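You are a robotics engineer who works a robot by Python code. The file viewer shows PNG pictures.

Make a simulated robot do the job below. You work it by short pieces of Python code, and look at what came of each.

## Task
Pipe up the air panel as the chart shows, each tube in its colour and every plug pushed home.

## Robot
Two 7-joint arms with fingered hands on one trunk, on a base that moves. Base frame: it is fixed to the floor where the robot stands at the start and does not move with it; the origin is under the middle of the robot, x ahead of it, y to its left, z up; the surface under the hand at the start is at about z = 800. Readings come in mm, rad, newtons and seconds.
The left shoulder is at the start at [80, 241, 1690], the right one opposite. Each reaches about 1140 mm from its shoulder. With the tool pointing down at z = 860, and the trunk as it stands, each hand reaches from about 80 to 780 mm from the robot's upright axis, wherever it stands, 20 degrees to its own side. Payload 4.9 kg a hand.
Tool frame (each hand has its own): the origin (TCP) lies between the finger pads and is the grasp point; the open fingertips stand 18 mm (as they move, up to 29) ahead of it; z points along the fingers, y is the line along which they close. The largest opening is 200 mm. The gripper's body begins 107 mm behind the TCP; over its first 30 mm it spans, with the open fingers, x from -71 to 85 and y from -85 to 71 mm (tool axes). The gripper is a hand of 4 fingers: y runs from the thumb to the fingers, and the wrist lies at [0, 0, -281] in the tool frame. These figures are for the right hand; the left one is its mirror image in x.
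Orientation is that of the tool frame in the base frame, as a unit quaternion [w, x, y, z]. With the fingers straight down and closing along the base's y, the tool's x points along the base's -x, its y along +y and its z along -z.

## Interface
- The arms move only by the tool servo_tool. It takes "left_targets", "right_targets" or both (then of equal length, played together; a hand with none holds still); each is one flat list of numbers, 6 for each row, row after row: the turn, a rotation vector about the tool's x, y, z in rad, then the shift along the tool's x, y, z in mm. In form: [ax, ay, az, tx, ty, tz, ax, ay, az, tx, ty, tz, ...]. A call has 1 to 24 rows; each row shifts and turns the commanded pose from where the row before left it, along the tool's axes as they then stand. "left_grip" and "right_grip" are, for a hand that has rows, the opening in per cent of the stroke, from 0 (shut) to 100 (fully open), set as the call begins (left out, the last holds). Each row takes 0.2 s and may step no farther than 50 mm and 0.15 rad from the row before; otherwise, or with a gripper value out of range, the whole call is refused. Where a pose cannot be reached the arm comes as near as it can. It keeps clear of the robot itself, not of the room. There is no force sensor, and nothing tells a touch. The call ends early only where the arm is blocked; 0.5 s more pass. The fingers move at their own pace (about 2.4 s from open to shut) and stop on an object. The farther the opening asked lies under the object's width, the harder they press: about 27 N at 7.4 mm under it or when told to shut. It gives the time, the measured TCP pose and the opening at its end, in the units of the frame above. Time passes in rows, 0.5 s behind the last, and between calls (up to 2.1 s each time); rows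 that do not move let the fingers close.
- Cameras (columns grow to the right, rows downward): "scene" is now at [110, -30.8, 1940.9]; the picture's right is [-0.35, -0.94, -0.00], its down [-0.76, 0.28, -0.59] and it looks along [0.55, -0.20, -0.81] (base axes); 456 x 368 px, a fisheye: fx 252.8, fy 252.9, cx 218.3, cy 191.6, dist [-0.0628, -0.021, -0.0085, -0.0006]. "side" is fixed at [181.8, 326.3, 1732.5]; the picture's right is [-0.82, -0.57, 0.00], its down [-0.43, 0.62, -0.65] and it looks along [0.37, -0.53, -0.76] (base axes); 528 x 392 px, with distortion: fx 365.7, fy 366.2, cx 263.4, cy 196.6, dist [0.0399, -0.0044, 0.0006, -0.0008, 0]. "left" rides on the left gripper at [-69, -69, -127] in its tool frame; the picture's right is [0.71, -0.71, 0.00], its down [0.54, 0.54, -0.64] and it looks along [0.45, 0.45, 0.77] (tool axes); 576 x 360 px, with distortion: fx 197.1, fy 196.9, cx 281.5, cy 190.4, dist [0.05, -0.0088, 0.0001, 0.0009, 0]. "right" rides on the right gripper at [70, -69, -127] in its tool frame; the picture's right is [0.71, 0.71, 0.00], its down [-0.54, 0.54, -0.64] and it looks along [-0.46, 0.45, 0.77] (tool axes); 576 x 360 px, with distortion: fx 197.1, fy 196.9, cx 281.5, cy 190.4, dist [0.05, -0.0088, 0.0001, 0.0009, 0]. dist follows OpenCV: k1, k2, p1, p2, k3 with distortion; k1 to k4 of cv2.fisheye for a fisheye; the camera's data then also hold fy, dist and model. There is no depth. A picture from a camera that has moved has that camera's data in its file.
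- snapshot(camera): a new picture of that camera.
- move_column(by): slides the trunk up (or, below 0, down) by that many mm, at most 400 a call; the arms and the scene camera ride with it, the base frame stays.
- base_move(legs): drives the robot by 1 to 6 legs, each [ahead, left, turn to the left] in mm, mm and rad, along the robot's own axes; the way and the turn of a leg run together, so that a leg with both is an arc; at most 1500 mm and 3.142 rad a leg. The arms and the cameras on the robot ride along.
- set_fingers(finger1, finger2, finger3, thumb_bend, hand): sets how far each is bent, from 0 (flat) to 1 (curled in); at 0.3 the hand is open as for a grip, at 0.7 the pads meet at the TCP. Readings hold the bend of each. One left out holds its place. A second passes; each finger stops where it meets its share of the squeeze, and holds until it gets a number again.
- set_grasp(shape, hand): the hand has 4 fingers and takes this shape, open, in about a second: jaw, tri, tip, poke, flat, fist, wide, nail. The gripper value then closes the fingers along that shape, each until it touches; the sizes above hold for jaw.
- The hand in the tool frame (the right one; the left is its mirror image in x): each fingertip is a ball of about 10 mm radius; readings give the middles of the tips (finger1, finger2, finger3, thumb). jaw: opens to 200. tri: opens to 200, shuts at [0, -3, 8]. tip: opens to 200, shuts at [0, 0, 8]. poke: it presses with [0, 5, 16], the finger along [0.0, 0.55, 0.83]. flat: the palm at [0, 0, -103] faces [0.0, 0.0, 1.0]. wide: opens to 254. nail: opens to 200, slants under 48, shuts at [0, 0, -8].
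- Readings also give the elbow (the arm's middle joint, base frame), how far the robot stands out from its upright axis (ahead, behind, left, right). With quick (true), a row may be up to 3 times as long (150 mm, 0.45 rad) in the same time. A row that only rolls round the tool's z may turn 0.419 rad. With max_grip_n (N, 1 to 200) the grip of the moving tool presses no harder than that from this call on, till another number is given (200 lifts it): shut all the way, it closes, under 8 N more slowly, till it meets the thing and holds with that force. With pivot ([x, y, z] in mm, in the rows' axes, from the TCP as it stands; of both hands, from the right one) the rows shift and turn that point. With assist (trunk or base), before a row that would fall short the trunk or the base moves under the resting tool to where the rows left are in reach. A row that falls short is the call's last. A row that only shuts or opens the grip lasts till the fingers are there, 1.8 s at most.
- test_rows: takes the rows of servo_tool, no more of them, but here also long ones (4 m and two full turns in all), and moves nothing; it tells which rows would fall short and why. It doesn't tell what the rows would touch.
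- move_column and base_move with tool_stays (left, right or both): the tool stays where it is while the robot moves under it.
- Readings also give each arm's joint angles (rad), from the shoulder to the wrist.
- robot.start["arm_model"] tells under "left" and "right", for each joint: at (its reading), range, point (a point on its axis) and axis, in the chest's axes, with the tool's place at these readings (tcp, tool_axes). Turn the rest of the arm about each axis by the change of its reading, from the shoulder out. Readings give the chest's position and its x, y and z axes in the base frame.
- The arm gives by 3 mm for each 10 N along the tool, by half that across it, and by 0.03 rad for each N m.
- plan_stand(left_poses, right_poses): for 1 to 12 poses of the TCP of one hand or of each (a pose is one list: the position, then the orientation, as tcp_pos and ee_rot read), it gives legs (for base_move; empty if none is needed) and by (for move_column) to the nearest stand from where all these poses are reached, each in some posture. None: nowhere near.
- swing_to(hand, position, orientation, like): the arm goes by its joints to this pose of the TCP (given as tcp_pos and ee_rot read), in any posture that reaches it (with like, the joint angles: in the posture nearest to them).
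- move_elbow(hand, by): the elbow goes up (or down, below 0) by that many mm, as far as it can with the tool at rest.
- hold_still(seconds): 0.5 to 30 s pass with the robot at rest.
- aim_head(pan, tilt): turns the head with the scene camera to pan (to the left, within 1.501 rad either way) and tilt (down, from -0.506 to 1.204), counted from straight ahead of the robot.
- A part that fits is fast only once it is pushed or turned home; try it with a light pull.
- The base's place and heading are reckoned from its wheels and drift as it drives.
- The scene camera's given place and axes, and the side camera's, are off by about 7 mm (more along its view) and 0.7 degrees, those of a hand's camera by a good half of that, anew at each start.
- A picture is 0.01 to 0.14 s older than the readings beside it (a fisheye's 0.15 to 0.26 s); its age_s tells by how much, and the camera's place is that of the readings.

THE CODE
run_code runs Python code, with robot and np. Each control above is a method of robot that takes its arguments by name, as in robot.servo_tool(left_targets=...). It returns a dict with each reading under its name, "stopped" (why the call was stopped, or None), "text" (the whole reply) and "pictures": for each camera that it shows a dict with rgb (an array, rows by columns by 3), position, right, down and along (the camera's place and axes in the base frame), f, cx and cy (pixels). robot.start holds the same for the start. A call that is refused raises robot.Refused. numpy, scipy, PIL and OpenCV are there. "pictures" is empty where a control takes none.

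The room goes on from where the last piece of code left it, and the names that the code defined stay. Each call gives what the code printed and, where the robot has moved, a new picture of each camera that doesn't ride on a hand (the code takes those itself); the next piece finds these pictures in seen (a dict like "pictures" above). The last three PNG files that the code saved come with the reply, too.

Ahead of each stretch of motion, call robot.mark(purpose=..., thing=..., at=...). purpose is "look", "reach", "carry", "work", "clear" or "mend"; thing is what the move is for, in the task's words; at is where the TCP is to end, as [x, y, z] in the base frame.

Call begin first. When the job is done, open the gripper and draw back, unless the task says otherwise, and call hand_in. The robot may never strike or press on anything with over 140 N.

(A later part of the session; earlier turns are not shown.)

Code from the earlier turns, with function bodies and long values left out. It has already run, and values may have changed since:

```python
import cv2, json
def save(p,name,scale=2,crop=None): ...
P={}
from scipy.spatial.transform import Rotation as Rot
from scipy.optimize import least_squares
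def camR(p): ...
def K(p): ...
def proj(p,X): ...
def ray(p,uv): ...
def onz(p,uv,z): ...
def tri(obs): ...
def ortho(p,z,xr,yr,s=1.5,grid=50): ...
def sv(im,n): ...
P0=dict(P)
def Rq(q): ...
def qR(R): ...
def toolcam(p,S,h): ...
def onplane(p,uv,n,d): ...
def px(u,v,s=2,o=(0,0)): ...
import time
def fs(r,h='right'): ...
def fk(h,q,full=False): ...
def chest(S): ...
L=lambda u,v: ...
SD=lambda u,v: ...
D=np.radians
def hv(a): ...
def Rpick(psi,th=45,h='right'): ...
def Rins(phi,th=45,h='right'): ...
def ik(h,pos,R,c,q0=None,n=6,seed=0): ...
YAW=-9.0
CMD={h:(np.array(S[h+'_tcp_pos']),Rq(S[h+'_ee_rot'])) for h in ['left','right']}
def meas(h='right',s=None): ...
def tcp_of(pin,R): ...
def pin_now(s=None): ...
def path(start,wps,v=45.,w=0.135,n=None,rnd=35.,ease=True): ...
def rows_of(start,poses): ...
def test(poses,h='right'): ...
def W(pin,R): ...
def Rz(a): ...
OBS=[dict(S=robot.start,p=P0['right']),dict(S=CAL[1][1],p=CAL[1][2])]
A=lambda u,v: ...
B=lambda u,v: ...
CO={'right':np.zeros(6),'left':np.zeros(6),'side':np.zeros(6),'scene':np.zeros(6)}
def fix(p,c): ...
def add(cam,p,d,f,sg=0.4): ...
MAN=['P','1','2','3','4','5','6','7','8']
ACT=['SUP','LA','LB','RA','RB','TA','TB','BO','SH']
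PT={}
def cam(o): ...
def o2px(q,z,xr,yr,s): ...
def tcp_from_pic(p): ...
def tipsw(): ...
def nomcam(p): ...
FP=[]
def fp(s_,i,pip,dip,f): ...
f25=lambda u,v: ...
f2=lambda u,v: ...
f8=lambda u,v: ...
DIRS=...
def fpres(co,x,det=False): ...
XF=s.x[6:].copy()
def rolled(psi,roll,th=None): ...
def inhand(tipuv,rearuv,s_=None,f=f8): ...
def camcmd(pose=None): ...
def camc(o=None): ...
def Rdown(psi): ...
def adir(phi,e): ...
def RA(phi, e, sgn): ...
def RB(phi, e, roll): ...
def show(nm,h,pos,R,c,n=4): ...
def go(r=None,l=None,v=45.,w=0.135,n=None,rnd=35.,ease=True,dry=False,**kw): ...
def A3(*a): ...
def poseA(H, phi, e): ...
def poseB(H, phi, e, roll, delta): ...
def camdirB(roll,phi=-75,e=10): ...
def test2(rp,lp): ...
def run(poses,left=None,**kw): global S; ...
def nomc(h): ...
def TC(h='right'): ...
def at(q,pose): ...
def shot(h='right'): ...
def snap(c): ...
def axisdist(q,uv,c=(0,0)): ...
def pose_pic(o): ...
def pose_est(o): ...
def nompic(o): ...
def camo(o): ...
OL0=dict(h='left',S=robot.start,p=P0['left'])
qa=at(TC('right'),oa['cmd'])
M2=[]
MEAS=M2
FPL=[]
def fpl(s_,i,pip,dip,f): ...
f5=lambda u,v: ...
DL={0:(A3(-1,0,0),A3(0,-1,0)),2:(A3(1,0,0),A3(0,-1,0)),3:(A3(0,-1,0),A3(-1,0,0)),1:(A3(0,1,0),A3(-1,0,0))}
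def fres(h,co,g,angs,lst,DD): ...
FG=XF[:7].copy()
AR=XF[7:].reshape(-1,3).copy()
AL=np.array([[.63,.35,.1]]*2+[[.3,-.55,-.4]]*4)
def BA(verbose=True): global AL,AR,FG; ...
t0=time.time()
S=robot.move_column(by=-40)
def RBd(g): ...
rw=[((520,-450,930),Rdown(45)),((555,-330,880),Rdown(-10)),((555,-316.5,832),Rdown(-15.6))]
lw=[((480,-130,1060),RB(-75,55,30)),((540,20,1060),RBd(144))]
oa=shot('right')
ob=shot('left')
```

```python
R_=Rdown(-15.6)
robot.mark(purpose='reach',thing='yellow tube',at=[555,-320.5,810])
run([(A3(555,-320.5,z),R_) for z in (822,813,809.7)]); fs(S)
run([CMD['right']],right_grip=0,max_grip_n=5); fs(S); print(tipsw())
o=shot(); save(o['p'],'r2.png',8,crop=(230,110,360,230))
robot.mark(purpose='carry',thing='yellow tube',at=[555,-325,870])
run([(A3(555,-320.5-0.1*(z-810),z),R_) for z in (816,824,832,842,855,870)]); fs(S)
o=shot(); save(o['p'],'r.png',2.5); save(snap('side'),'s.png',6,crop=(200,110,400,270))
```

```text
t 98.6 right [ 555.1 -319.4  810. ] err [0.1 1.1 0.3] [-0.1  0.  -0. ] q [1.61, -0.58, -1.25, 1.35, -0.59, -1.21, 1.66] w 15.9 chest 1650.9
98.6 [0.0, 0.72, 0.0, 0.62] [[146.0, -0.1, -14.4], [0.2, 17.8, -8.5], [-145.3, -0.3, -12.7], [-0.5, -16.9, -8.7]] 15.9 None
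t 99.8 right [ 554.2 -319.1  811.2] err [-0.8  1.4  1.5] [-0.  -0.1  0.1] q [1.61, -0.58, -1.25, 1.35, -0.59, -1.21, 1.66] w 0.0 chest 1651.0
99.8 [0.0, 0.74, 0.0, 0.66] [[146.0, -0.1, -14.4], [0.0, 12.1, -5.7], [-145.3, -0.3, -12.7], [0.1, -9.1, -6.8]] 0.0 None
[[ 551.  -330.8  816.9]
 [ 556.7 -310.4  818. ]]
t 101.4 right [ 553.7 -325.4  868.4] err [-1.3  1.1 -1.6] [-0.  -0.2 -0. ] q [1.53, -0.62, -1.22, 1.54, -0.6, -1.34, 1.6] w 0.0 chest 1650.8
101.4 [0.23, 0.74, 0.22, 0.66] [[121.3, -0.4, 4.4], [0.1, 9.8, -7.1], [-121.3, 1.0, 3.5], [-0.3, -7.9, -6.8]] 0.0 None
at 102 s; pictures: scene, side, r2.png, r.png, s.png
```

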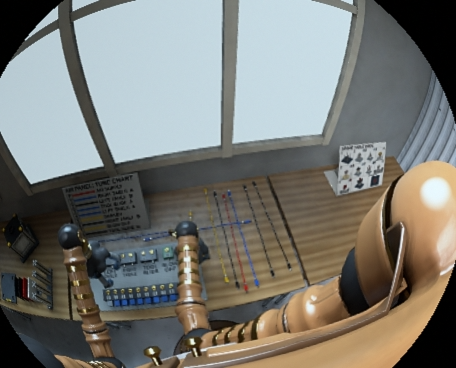

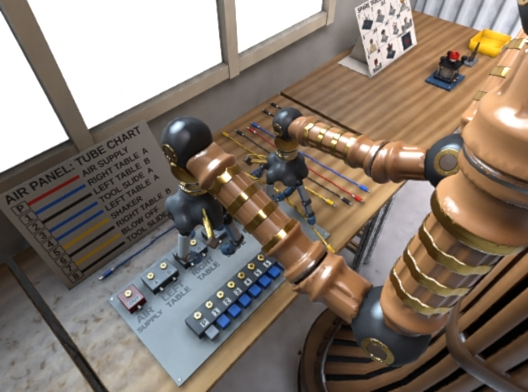

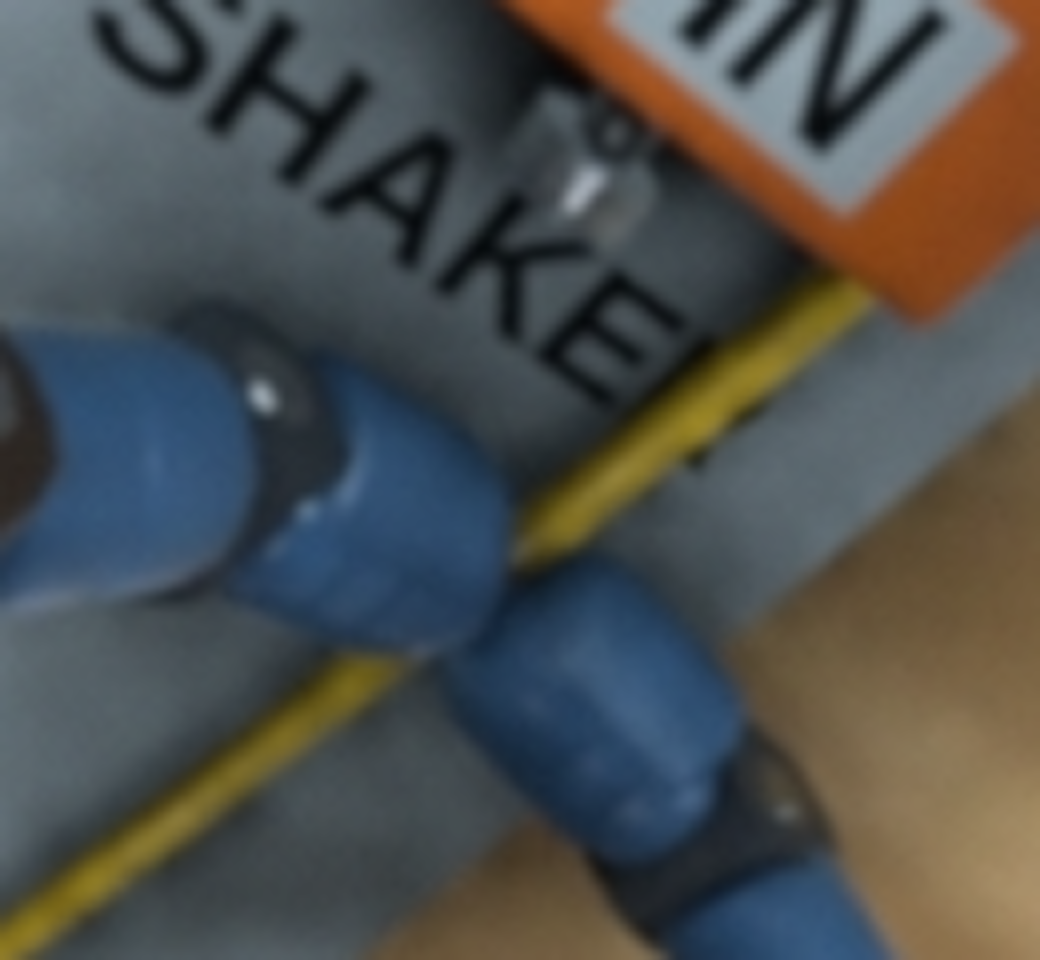

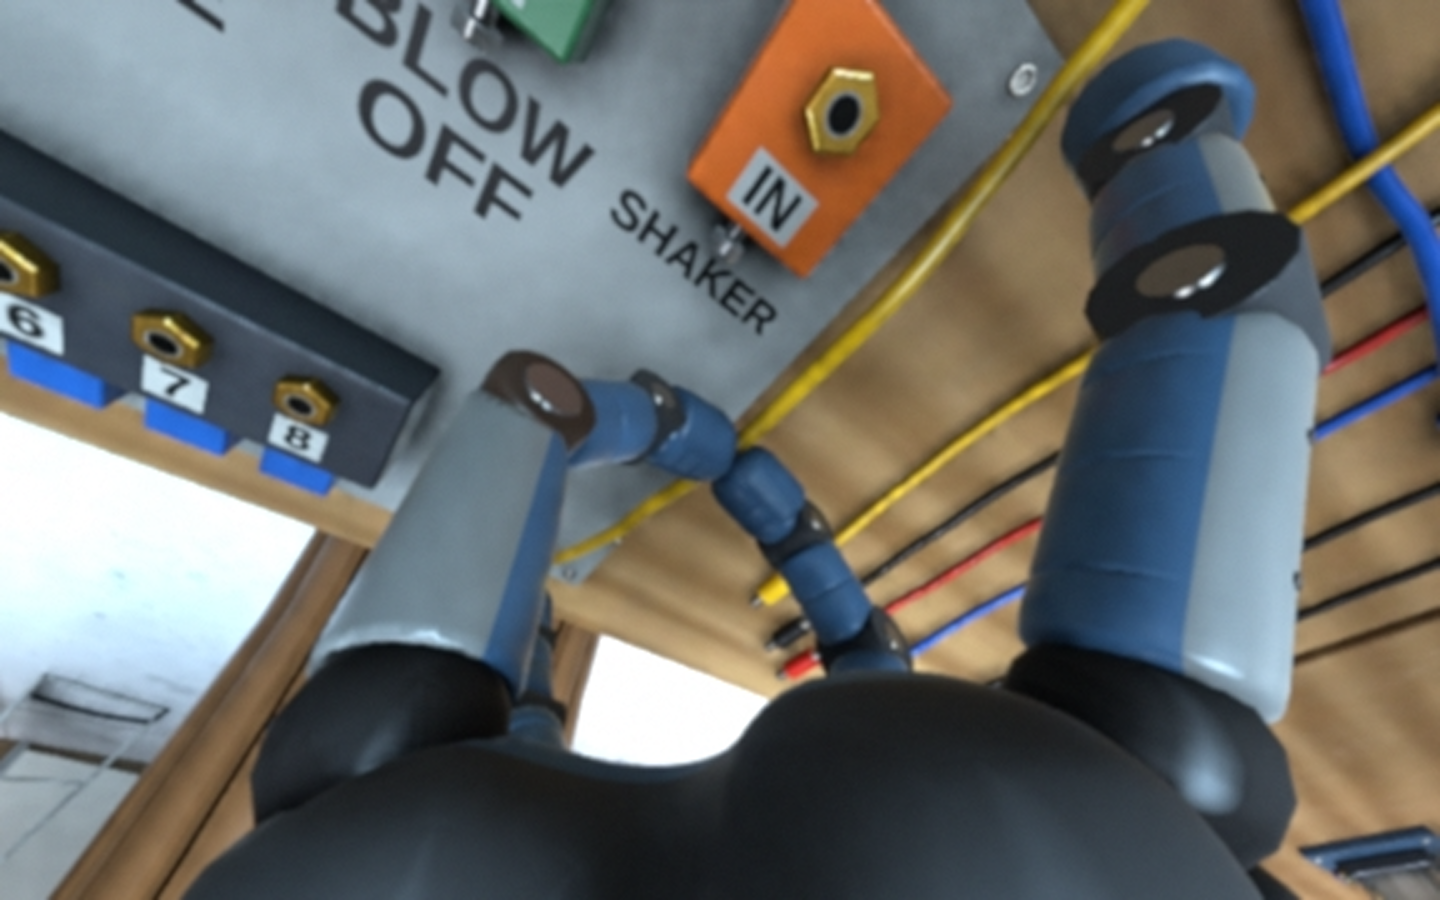

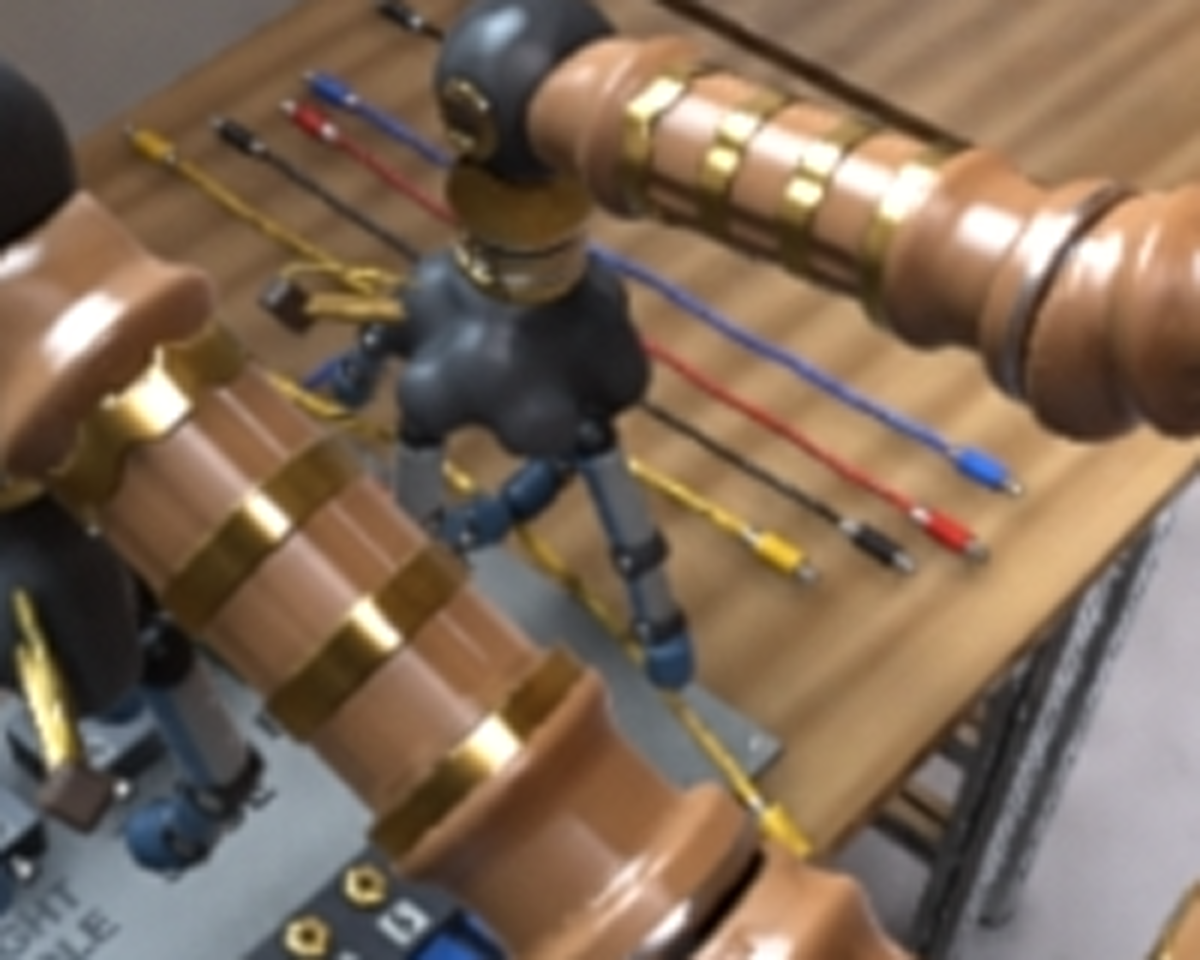

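```python
robot.mark(purpose='carry',thing='yellow tube',at=[560,-400,1040])
go([((557,-335,960),R_),((560,-400,1040),R_)],v=30); fs(S)
oa=shot(); ob=shot('left'); save(oa['p'],'r.png',2.5); save(ob['p'],'l.png',2.5); save(snap('side'),'s.png',6,crop=(200,70,400,270))
```

```text
t 104.2 right [ 559.  -399.5 1040.6] err [-1.   0.5  0.6] [-0.  -0.1 -0. ] q [1.58, -0.66, -1.31, 1.97, -0.64, -1.73, 1.38] w 0.0 chest 1648.5
104.2 [0.23, 0.74, 0.22, 0.66] [[121.2, -0.3, 2.5], [0.1, 9.8, -7.1], [-121.3, 1.0, 3.5], [-0.3, -7.9, -6.8]] 0.0 None
at 107 s; pictures: scene, side, r.png, l.png, s.png
```

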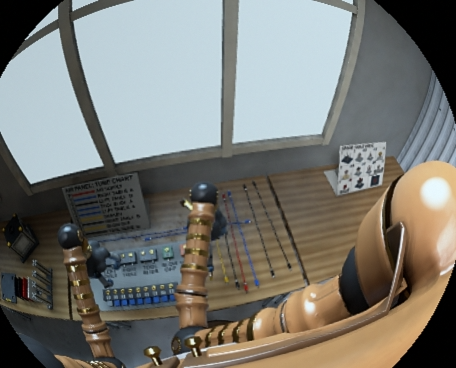

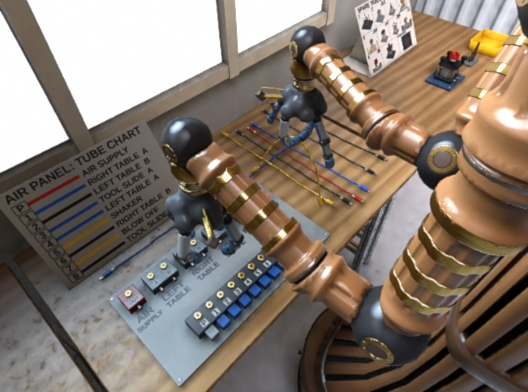

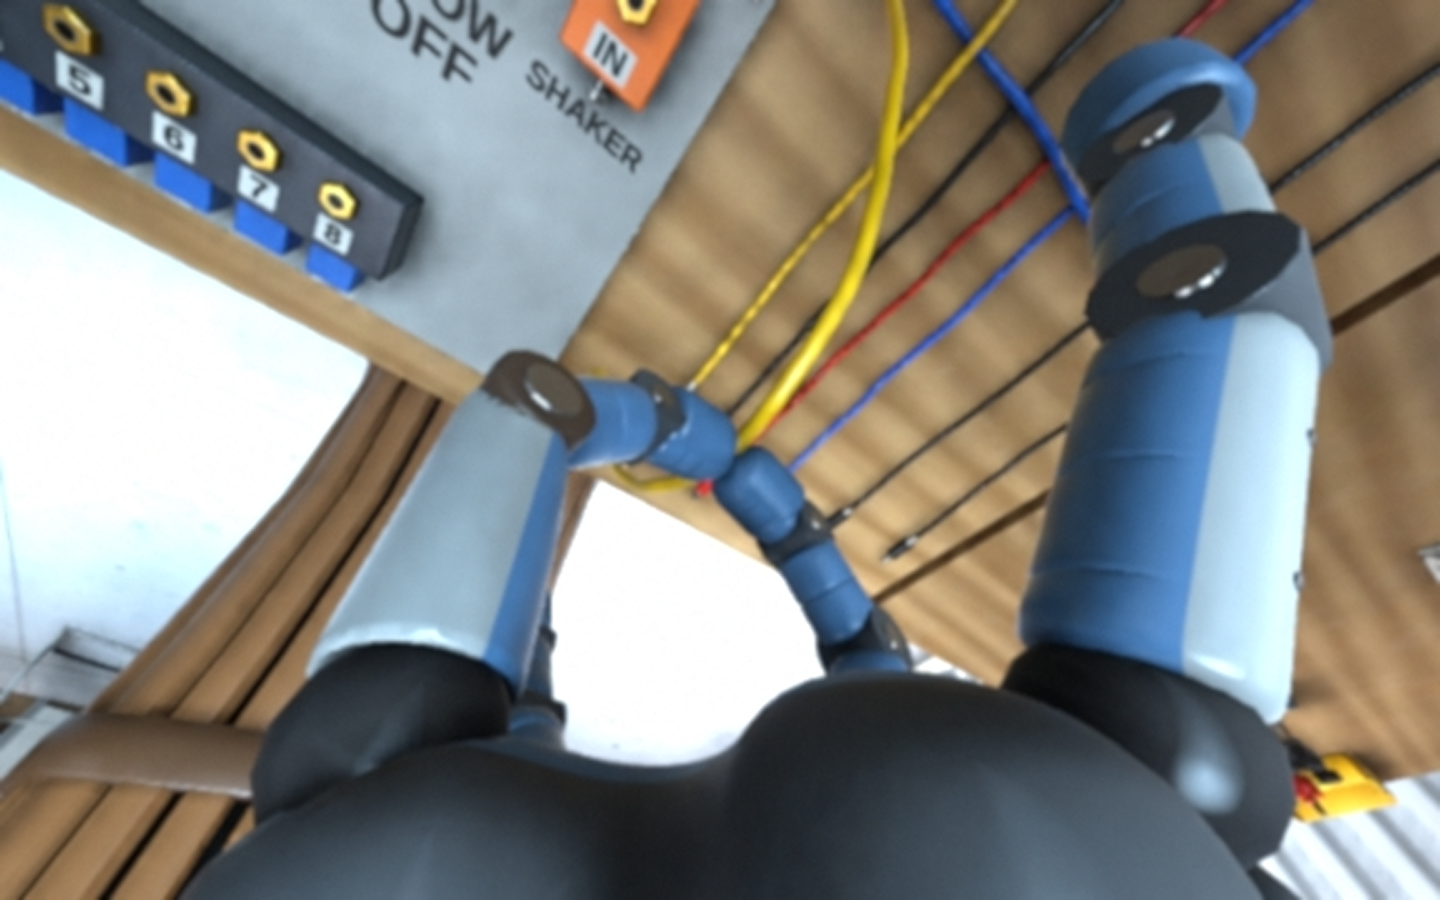

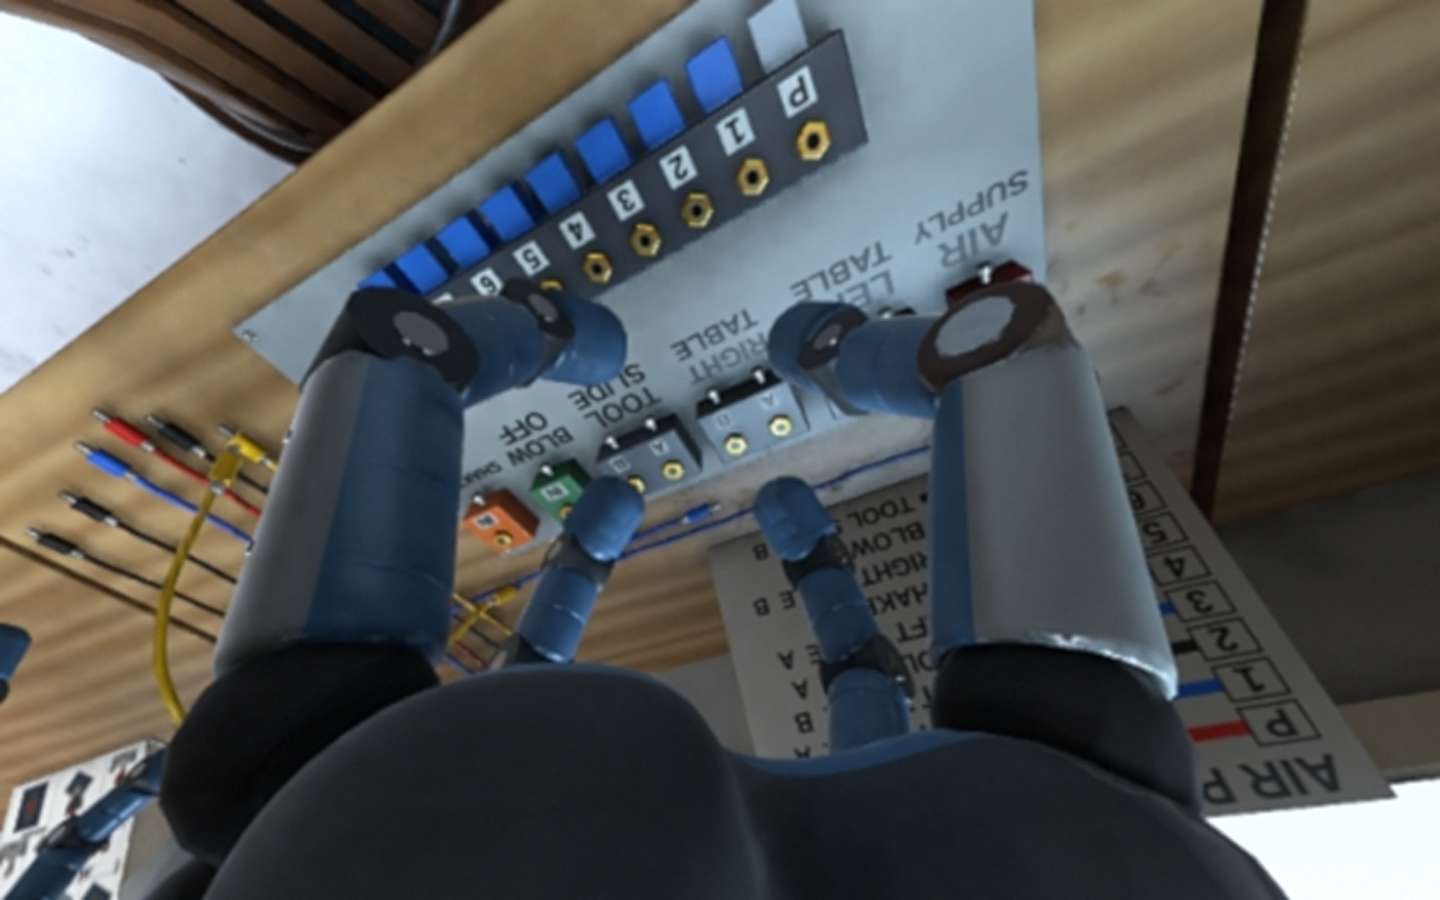

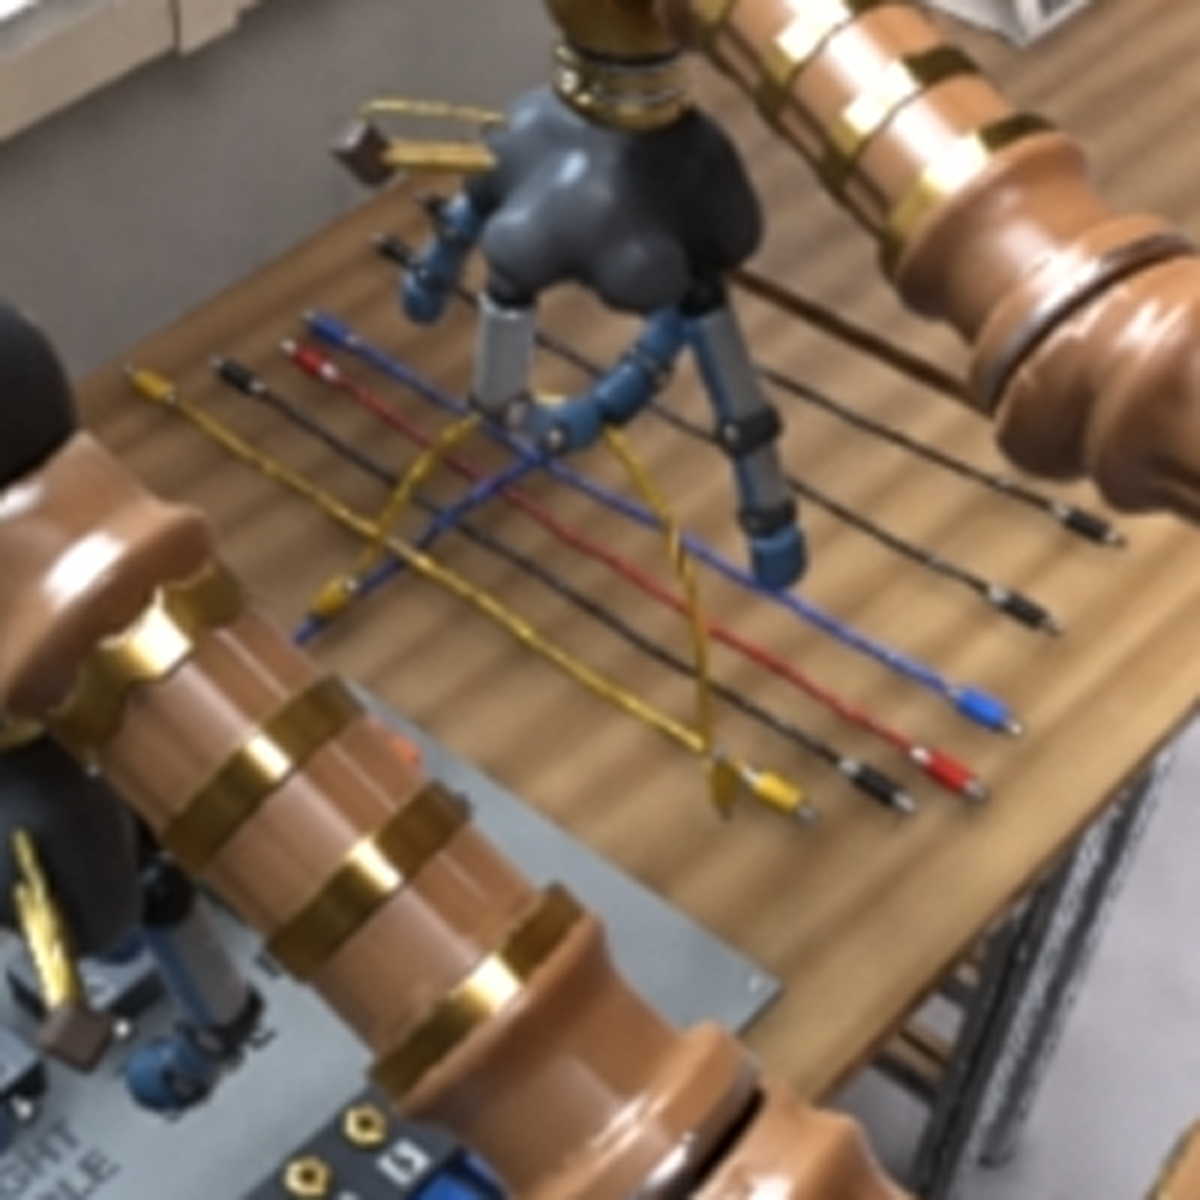

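```python
def portdet(q,guess,z=844.2,s=8,half=7,show=False):
    """centre of the dark disc inside the nut, in a top-down view"""
    xr=(guess[0]-half*2,guess[0]+half*2);yr=(guess[1]-half*2,guess[1]+half*2)
    im=ortho(q,z,xr,yr,s,grid=0).astype(np.float32); g=im[...,0]+im[...,1]
    n=int(6.5*s); yy,xx=np.mgrid[-n:n+1,-n:n+1]; rr=np.hypot(xx,yy)/s
    yel=(im[...,0]+im[...,1])/2-im[...,2]
    k=(rr<3.6)/np.sum(rr<3.6)*-1+((rr>5)&(rr<6.5))/np.sum((rr>5)&(rr<6.5))
    sc=cv2.filter2D(yel+0.25*g,-1,k.astype(np.float32)); m=int(half*s); c=sc.shape[0]//2
    sub=sc[c-m:c+m,c-m:c+m]; i,j=np.unravel_index(np.argmax(sub),sub.shape)
    return A3(xr[1]-(i+c-m)/s,yr[1]-(j+c-m)/s,z),float(sub.max())
PM={k:PT[k].copy() for k in MAN+ACT}
src=[];dst=[]
for o_,names in [(OBS[-1],['P','1','2','3','4','RA','RB','TA','SH']),(OBS[-2],['5','6','7','8']),(OBS[-3],['7','8','SH']),(OBS[-6],['7','8','SH']),(OBS[-5],['P','1','2','3','4','RA','RB','TA'])]:
    for n in names:
        X,sc=portdet(camo(o_),PM[n]+[2,-5,0]); print(o_['h'],n,(X-PM[n])[:2].round(1),round(sc)); src.append(PM[n]);dst.append(X)
save(ob['p'],'l.png',10,crop=(50,160,130,300)); save(P['side'],'s.png',12,crop=(240,125,340,215))
```

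```text
left P [ 1.1 -4.2] 122
left 1 [ 1.4 -4.2] 91
left 2 [ 1.6 -4.2] 64
left 3 [ 1.5 -4.3] 67
left 4 [ 1.4 -4.4] 61
left RA [ 1.4 -4.8] 44
left RB [ 1.5 -4.5] 42
left TA [ 1.5 -4.9] 43
left SH [ 1.9 -5.8] 36
right 5 [ 1.1 -5.8] 91
right 6 [ 1.2 -5.5] 123
right 7 [ 1.4 -5.5] 137
right 8 [ 1.5 -5.5] 121
right 7 [ 1.8 -5.1] 80
right 8 [ 1.6 -5.1] 75
right SH [ 2.  -5.6] 124
right 7 [ 0.6 -4.9] 65
right 8 [ 0.6 -5. ] 69
right SH [ 2.1 -6.2] 101
left P [ 1.1 -4.2] 118
left 1 [ 1.2 -4.2] 87
left 2 [ 1.8 -4.4] 60
left 3 [ 1.2 -4.3] 63
left 4 [ 1.4 -4.4] 58
left RA [ 1.6 -4.6] 41
left RB [ 1.5 -4.5] 41
left TA [ 1.5 -4.8] 44
at 107 s; pictures: l.png, s.png
```

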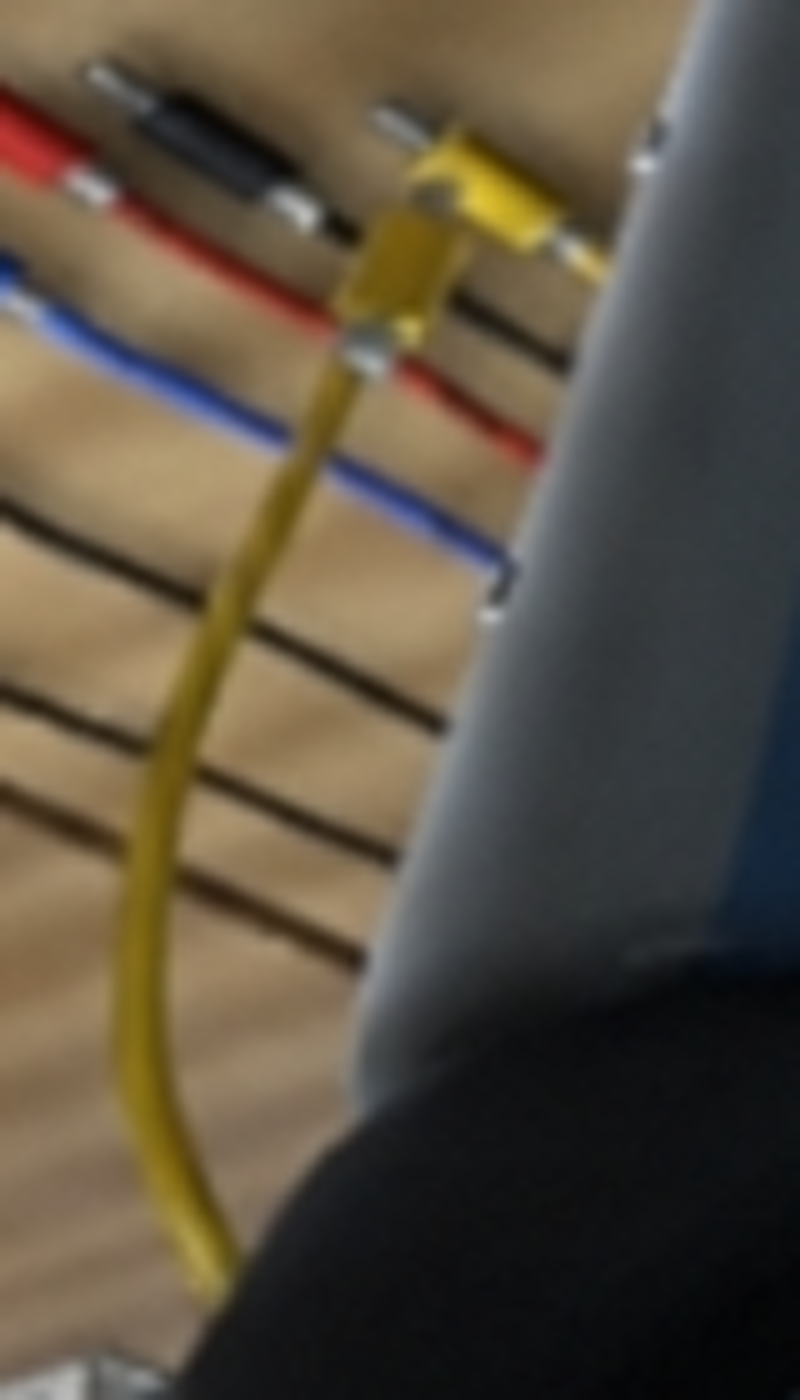

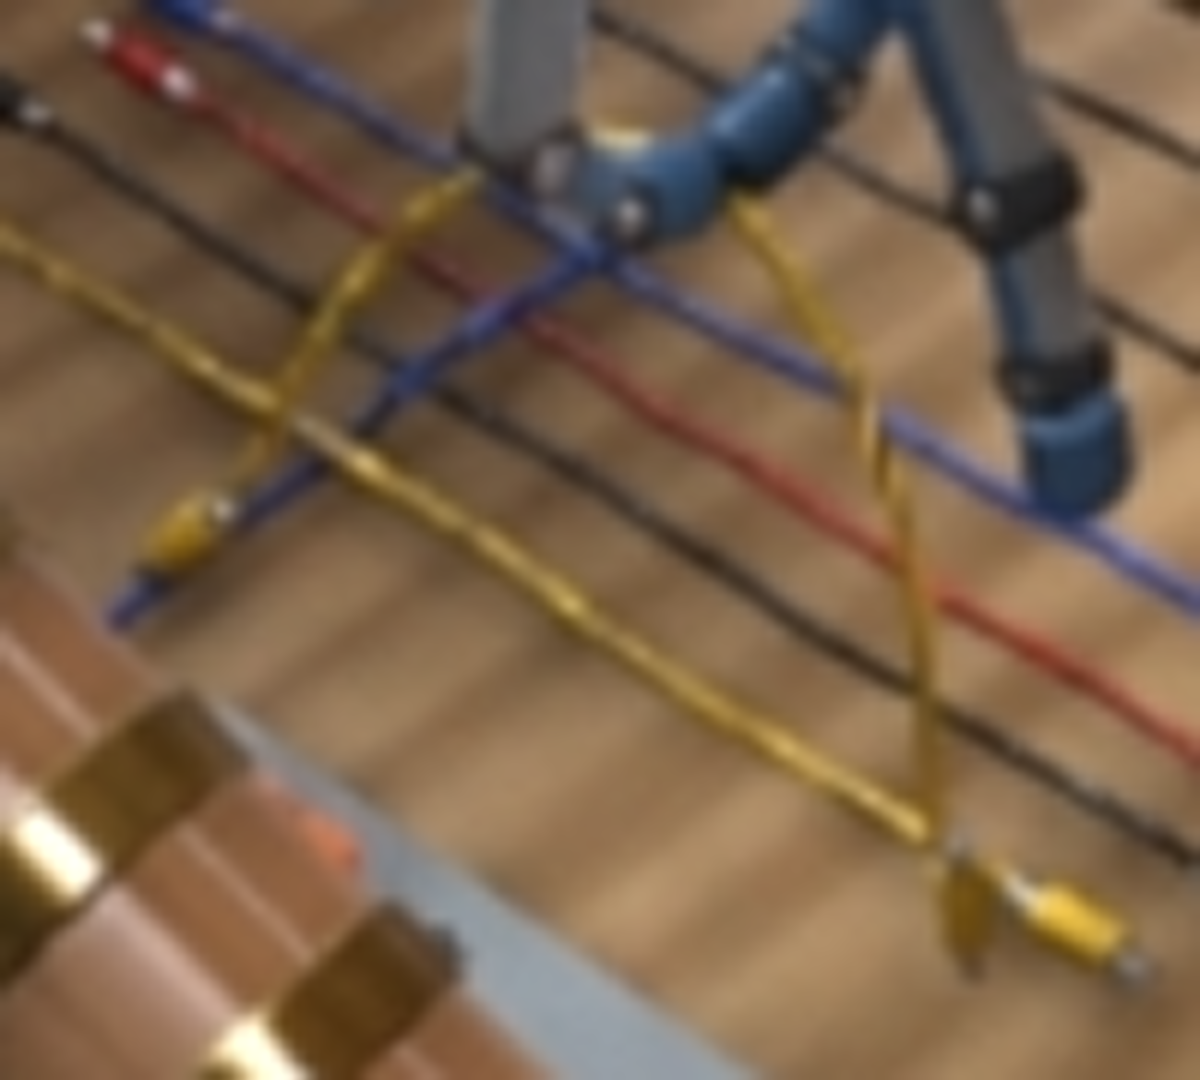

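```python
src=np.array(src);dst=np.array(dst)
s=least_squares(lambda x:((src-[550,-100,0])@Rz(x[2]).T+[550+x[0],-100+x[1],0]-dst)[:,:2].ravel(),[0,0,0],loss='soft_l1',f_scale=.4)
XM=s.x; print(XM)
def newf(X): return (np.array(X)-[550,-100,0])@Rz(XM[2]).T+[550+XM[0],-100+XM[1],0]
PORT={k:newf(PM[k]) for k in PM}
def sidecam(p=None):
    p=p or P['side']; q=fix(p,CO['side']); q['position']=newf(q['position'])
    for k in ['right','down','along']: q[k]=Rz(XM[2])@q[k]
    return q
fl=lambda u,v:px(u,v,10,(50,160)); fsd=lambda u,v:px(u,v,12,(240,125))
T1,e1=tri([(camo(ob),fl(437,192)),(sidecam(),fsd(973,977))]); F1,e2=tri([(camo(ob),fl(365,355)),(sidecam(),fsd(957,845))])
print(T1.round(1),e1,F1.round(1),e2,np.linalg.norm(T1-F1))
n=hv(-15.6+90); d0=n@A3(560,-400,0)
print('left, in plane',[onplane(camo(ob),fl(*uv),n,d0).round(0).tolist() for uv in [(437,192),(365,355),(290,480),(225,620),(170,780),(140,940),(140,1080),(215,1290)]])
print('side near',[onplane(sidecam(),fsd(*uv),n,d0).round(0).tolist() for uv in [(973,977),(957,845),(927,690),(905,545),(860,390),(800,290),(735,205)]])
print('side far',[onplane(sidecam(),fsd(*uv),n,d0).round(0).tolist() for uv in [(130,585),(222,510),(275,420),(325,330),(385,245),(470,180)]])
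X,e_=tri([(camo(ob),f25(503,596)),(sidecam(),fsd(180,540))]);print('far body',X.round(1),e_)
```

```text
[ 1.48140632 -4.78352026  0.05219903]
[ 438.  -354.9  873.1] [array([-0.1, -0.8]), array([-0.2, -0.5])] [ 451.2 -363.7  905. ] [array([-0. , -0.2]), array([-0. , -0.1])] 35.62772910806106
left, in plane [[439.0, -366.0, 866.0], [451.0, -370.0, 901.0], [458.0, -372.0, 928.0], [467.0, -374.0, 953.0], [479.0, -377.0, 979.0], [492.0, -381.0, 1001.0], [506.0, -385.0, 1017.0], [534.0, -393.0, 1038.0]]
side near [[442.0, -367.0, 856.0], [454.0, -370.0, 897.0], [470.0, -375.0, 940.0], [483.0, -379.0, 979.0], [503.0, -384.0, 1015.0], [525.0, -390.0, 1031.0], [548.0, -397.0, 1042.0]]
side far [[785.0, -463.0, 719.0], [738.0, -450.0, 790.0], [714.0, -443.0, 846.0], [692.0, -437.0, 897.0], [669.0, -430.0, 945.0], [637.0, -422.0, 989.0]]
far body [ 716.9 -399.9  829.9] [array([0.1, 0.1]), array([0.1, 0.1])]
at 107 s; pictures: none, as the robot has not moved
```

```python
def RH(th,p): return RA(th,-p,1)
robot.mark(purpose='carry',thing='yellow tube',at=[505,-425,1085])
rw=[((555,-405,1085),RH(0,10)),((535,-415,1105),RH(35,22)),((505,-425,1085),RH(70,30))]
lw=[((590,-130,1010),RBd(160))]
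test2(path(CMD['right'],rw,n=24),path(CMD['left'],lw,n=24))
go(rw,lw,w=0.1); fs(S)
oa=shot(); ob=shot('left'); save(oa['p'],'r.png',2.5); save(ob['p'],'l.png',2.5); save(snap('side'),'s.png',6,crop=(200,70,400,270))
```

```text
every row is in reach
left fingertips at the last pose, as now bent (base frame): [[551.0, -151.0, 1001.0], [610.0, -172.0, 1001.0], [631.0, -113.0, 1001.0], [572.0, -92.0, 1001.0]]
right fingertips at the last pose, as now bent (base frame): [[540.0, -325.0, 1143.0], [512.0, -431.0, 1091.0], [469.0, -521.0, 1021.0], [495.0, -425.0, 1091.0]]
t 112.1 right [ 503.8 -425.9 1084.7] err [-1.2 -0.9 -0.3] [-0.  -0.3 -0.1] q [1.1, -0.38, -0.72, 2.22, 0.3, -1.95, 0.05] w 0.0 chest 1651.1
t 112.1 left [ 590.  -132.1 1009.2] err [ 0.  -2.1 -0.8] [-0.  -0.  -0.4] q [-1.24, 0.09, 1.07, 1.84, -0.08, -1.87, -1.0] w 69.2 chest 1651.1
112.1 [0.23, 0.74, 0.22, 0.66] [[121.2, -0.3, 2.5], [0.1, 9.8, -7.1], [-121.3, 1.0, 3.5], [0.0, -7.7, -6.0]] 0.0 None
at 115 s; pictures: scene, side, r.png, l.png, s.png
```

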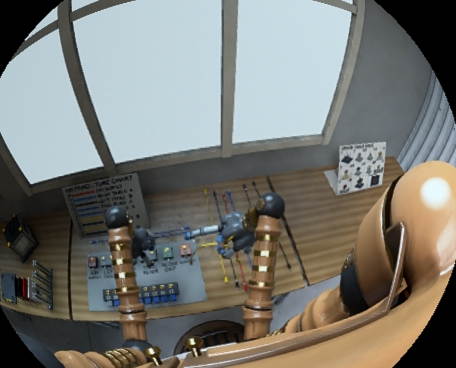

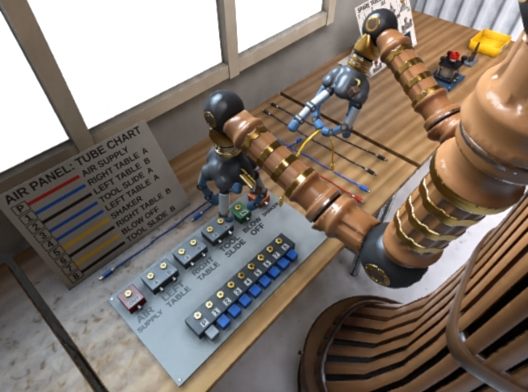

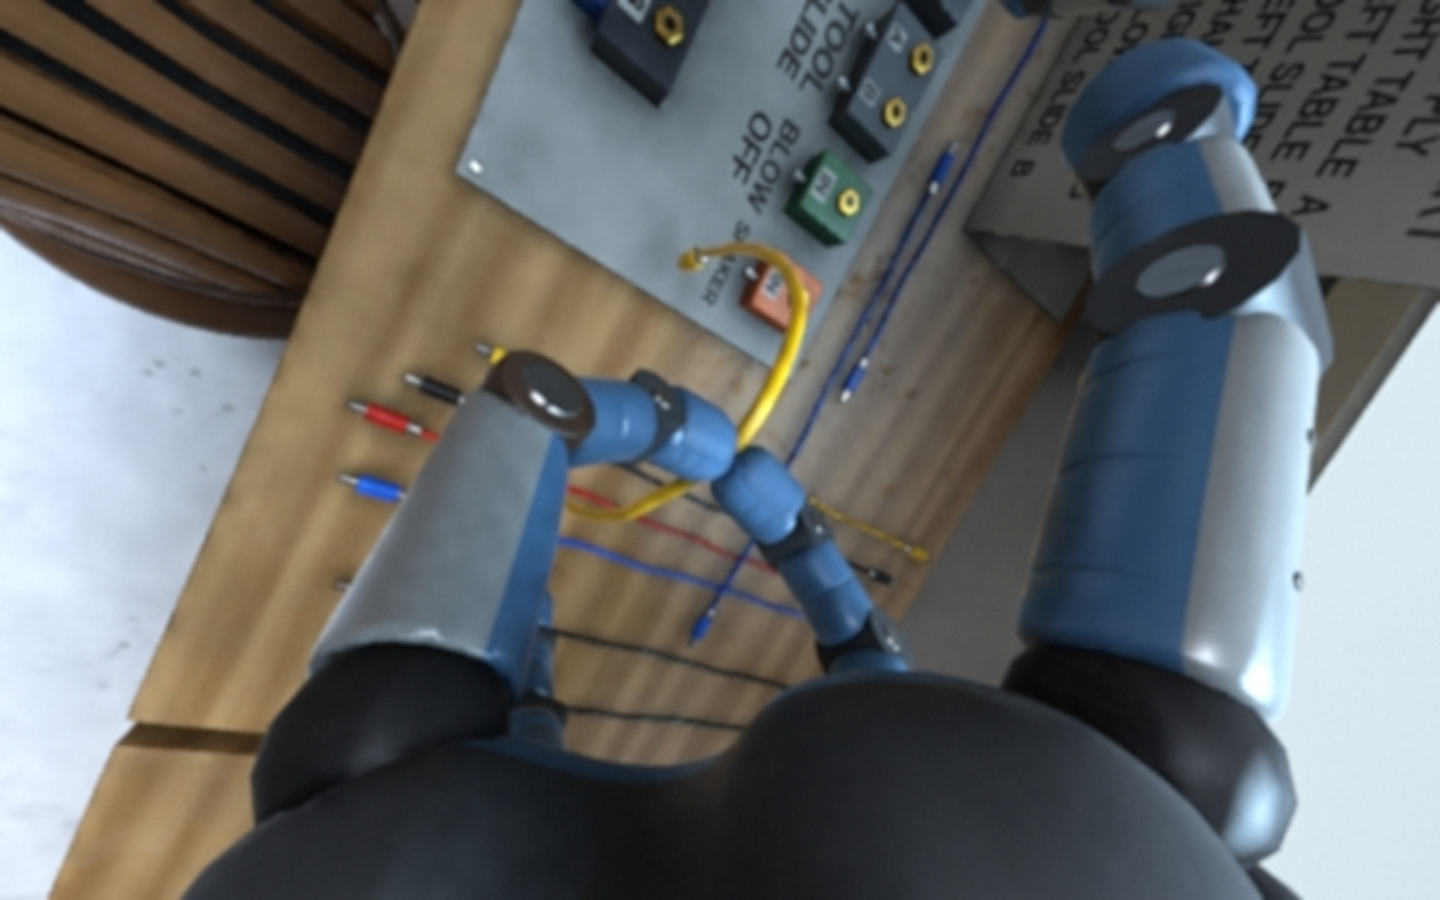

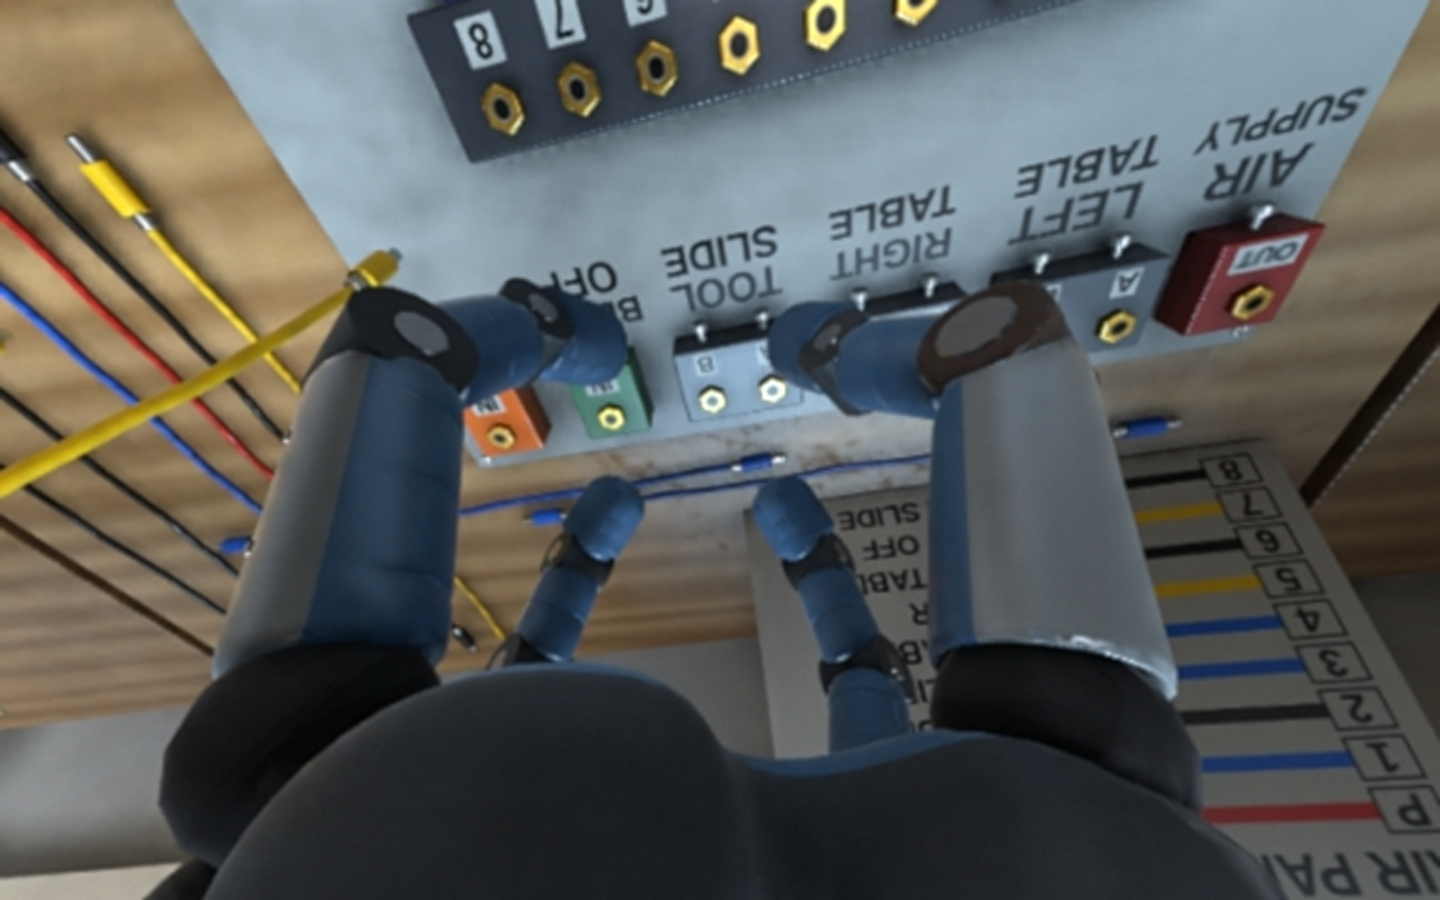

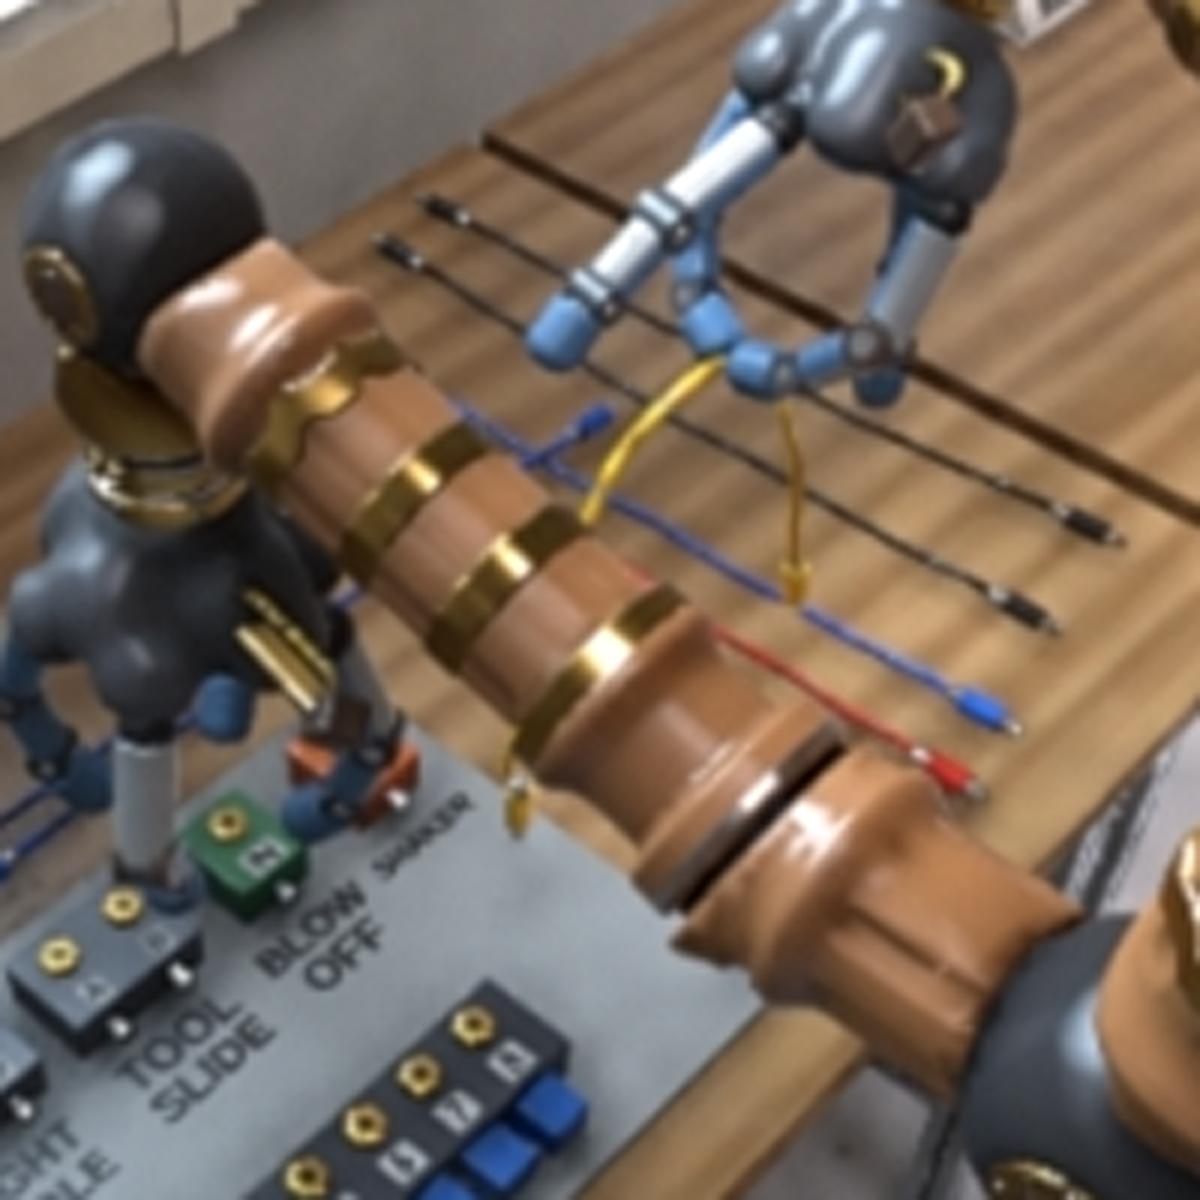

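```python
import inspect
oa=shot('right'); ob=shot('left'); snap('side'); snap('scene')
save(oa['p'],'a.png',2.5); save(ob['p'],'b.png',2.5); save(P['side'],'s.png',2.5)
```

```text
at 119 s; pictures: a.png, b.png, s.png
```

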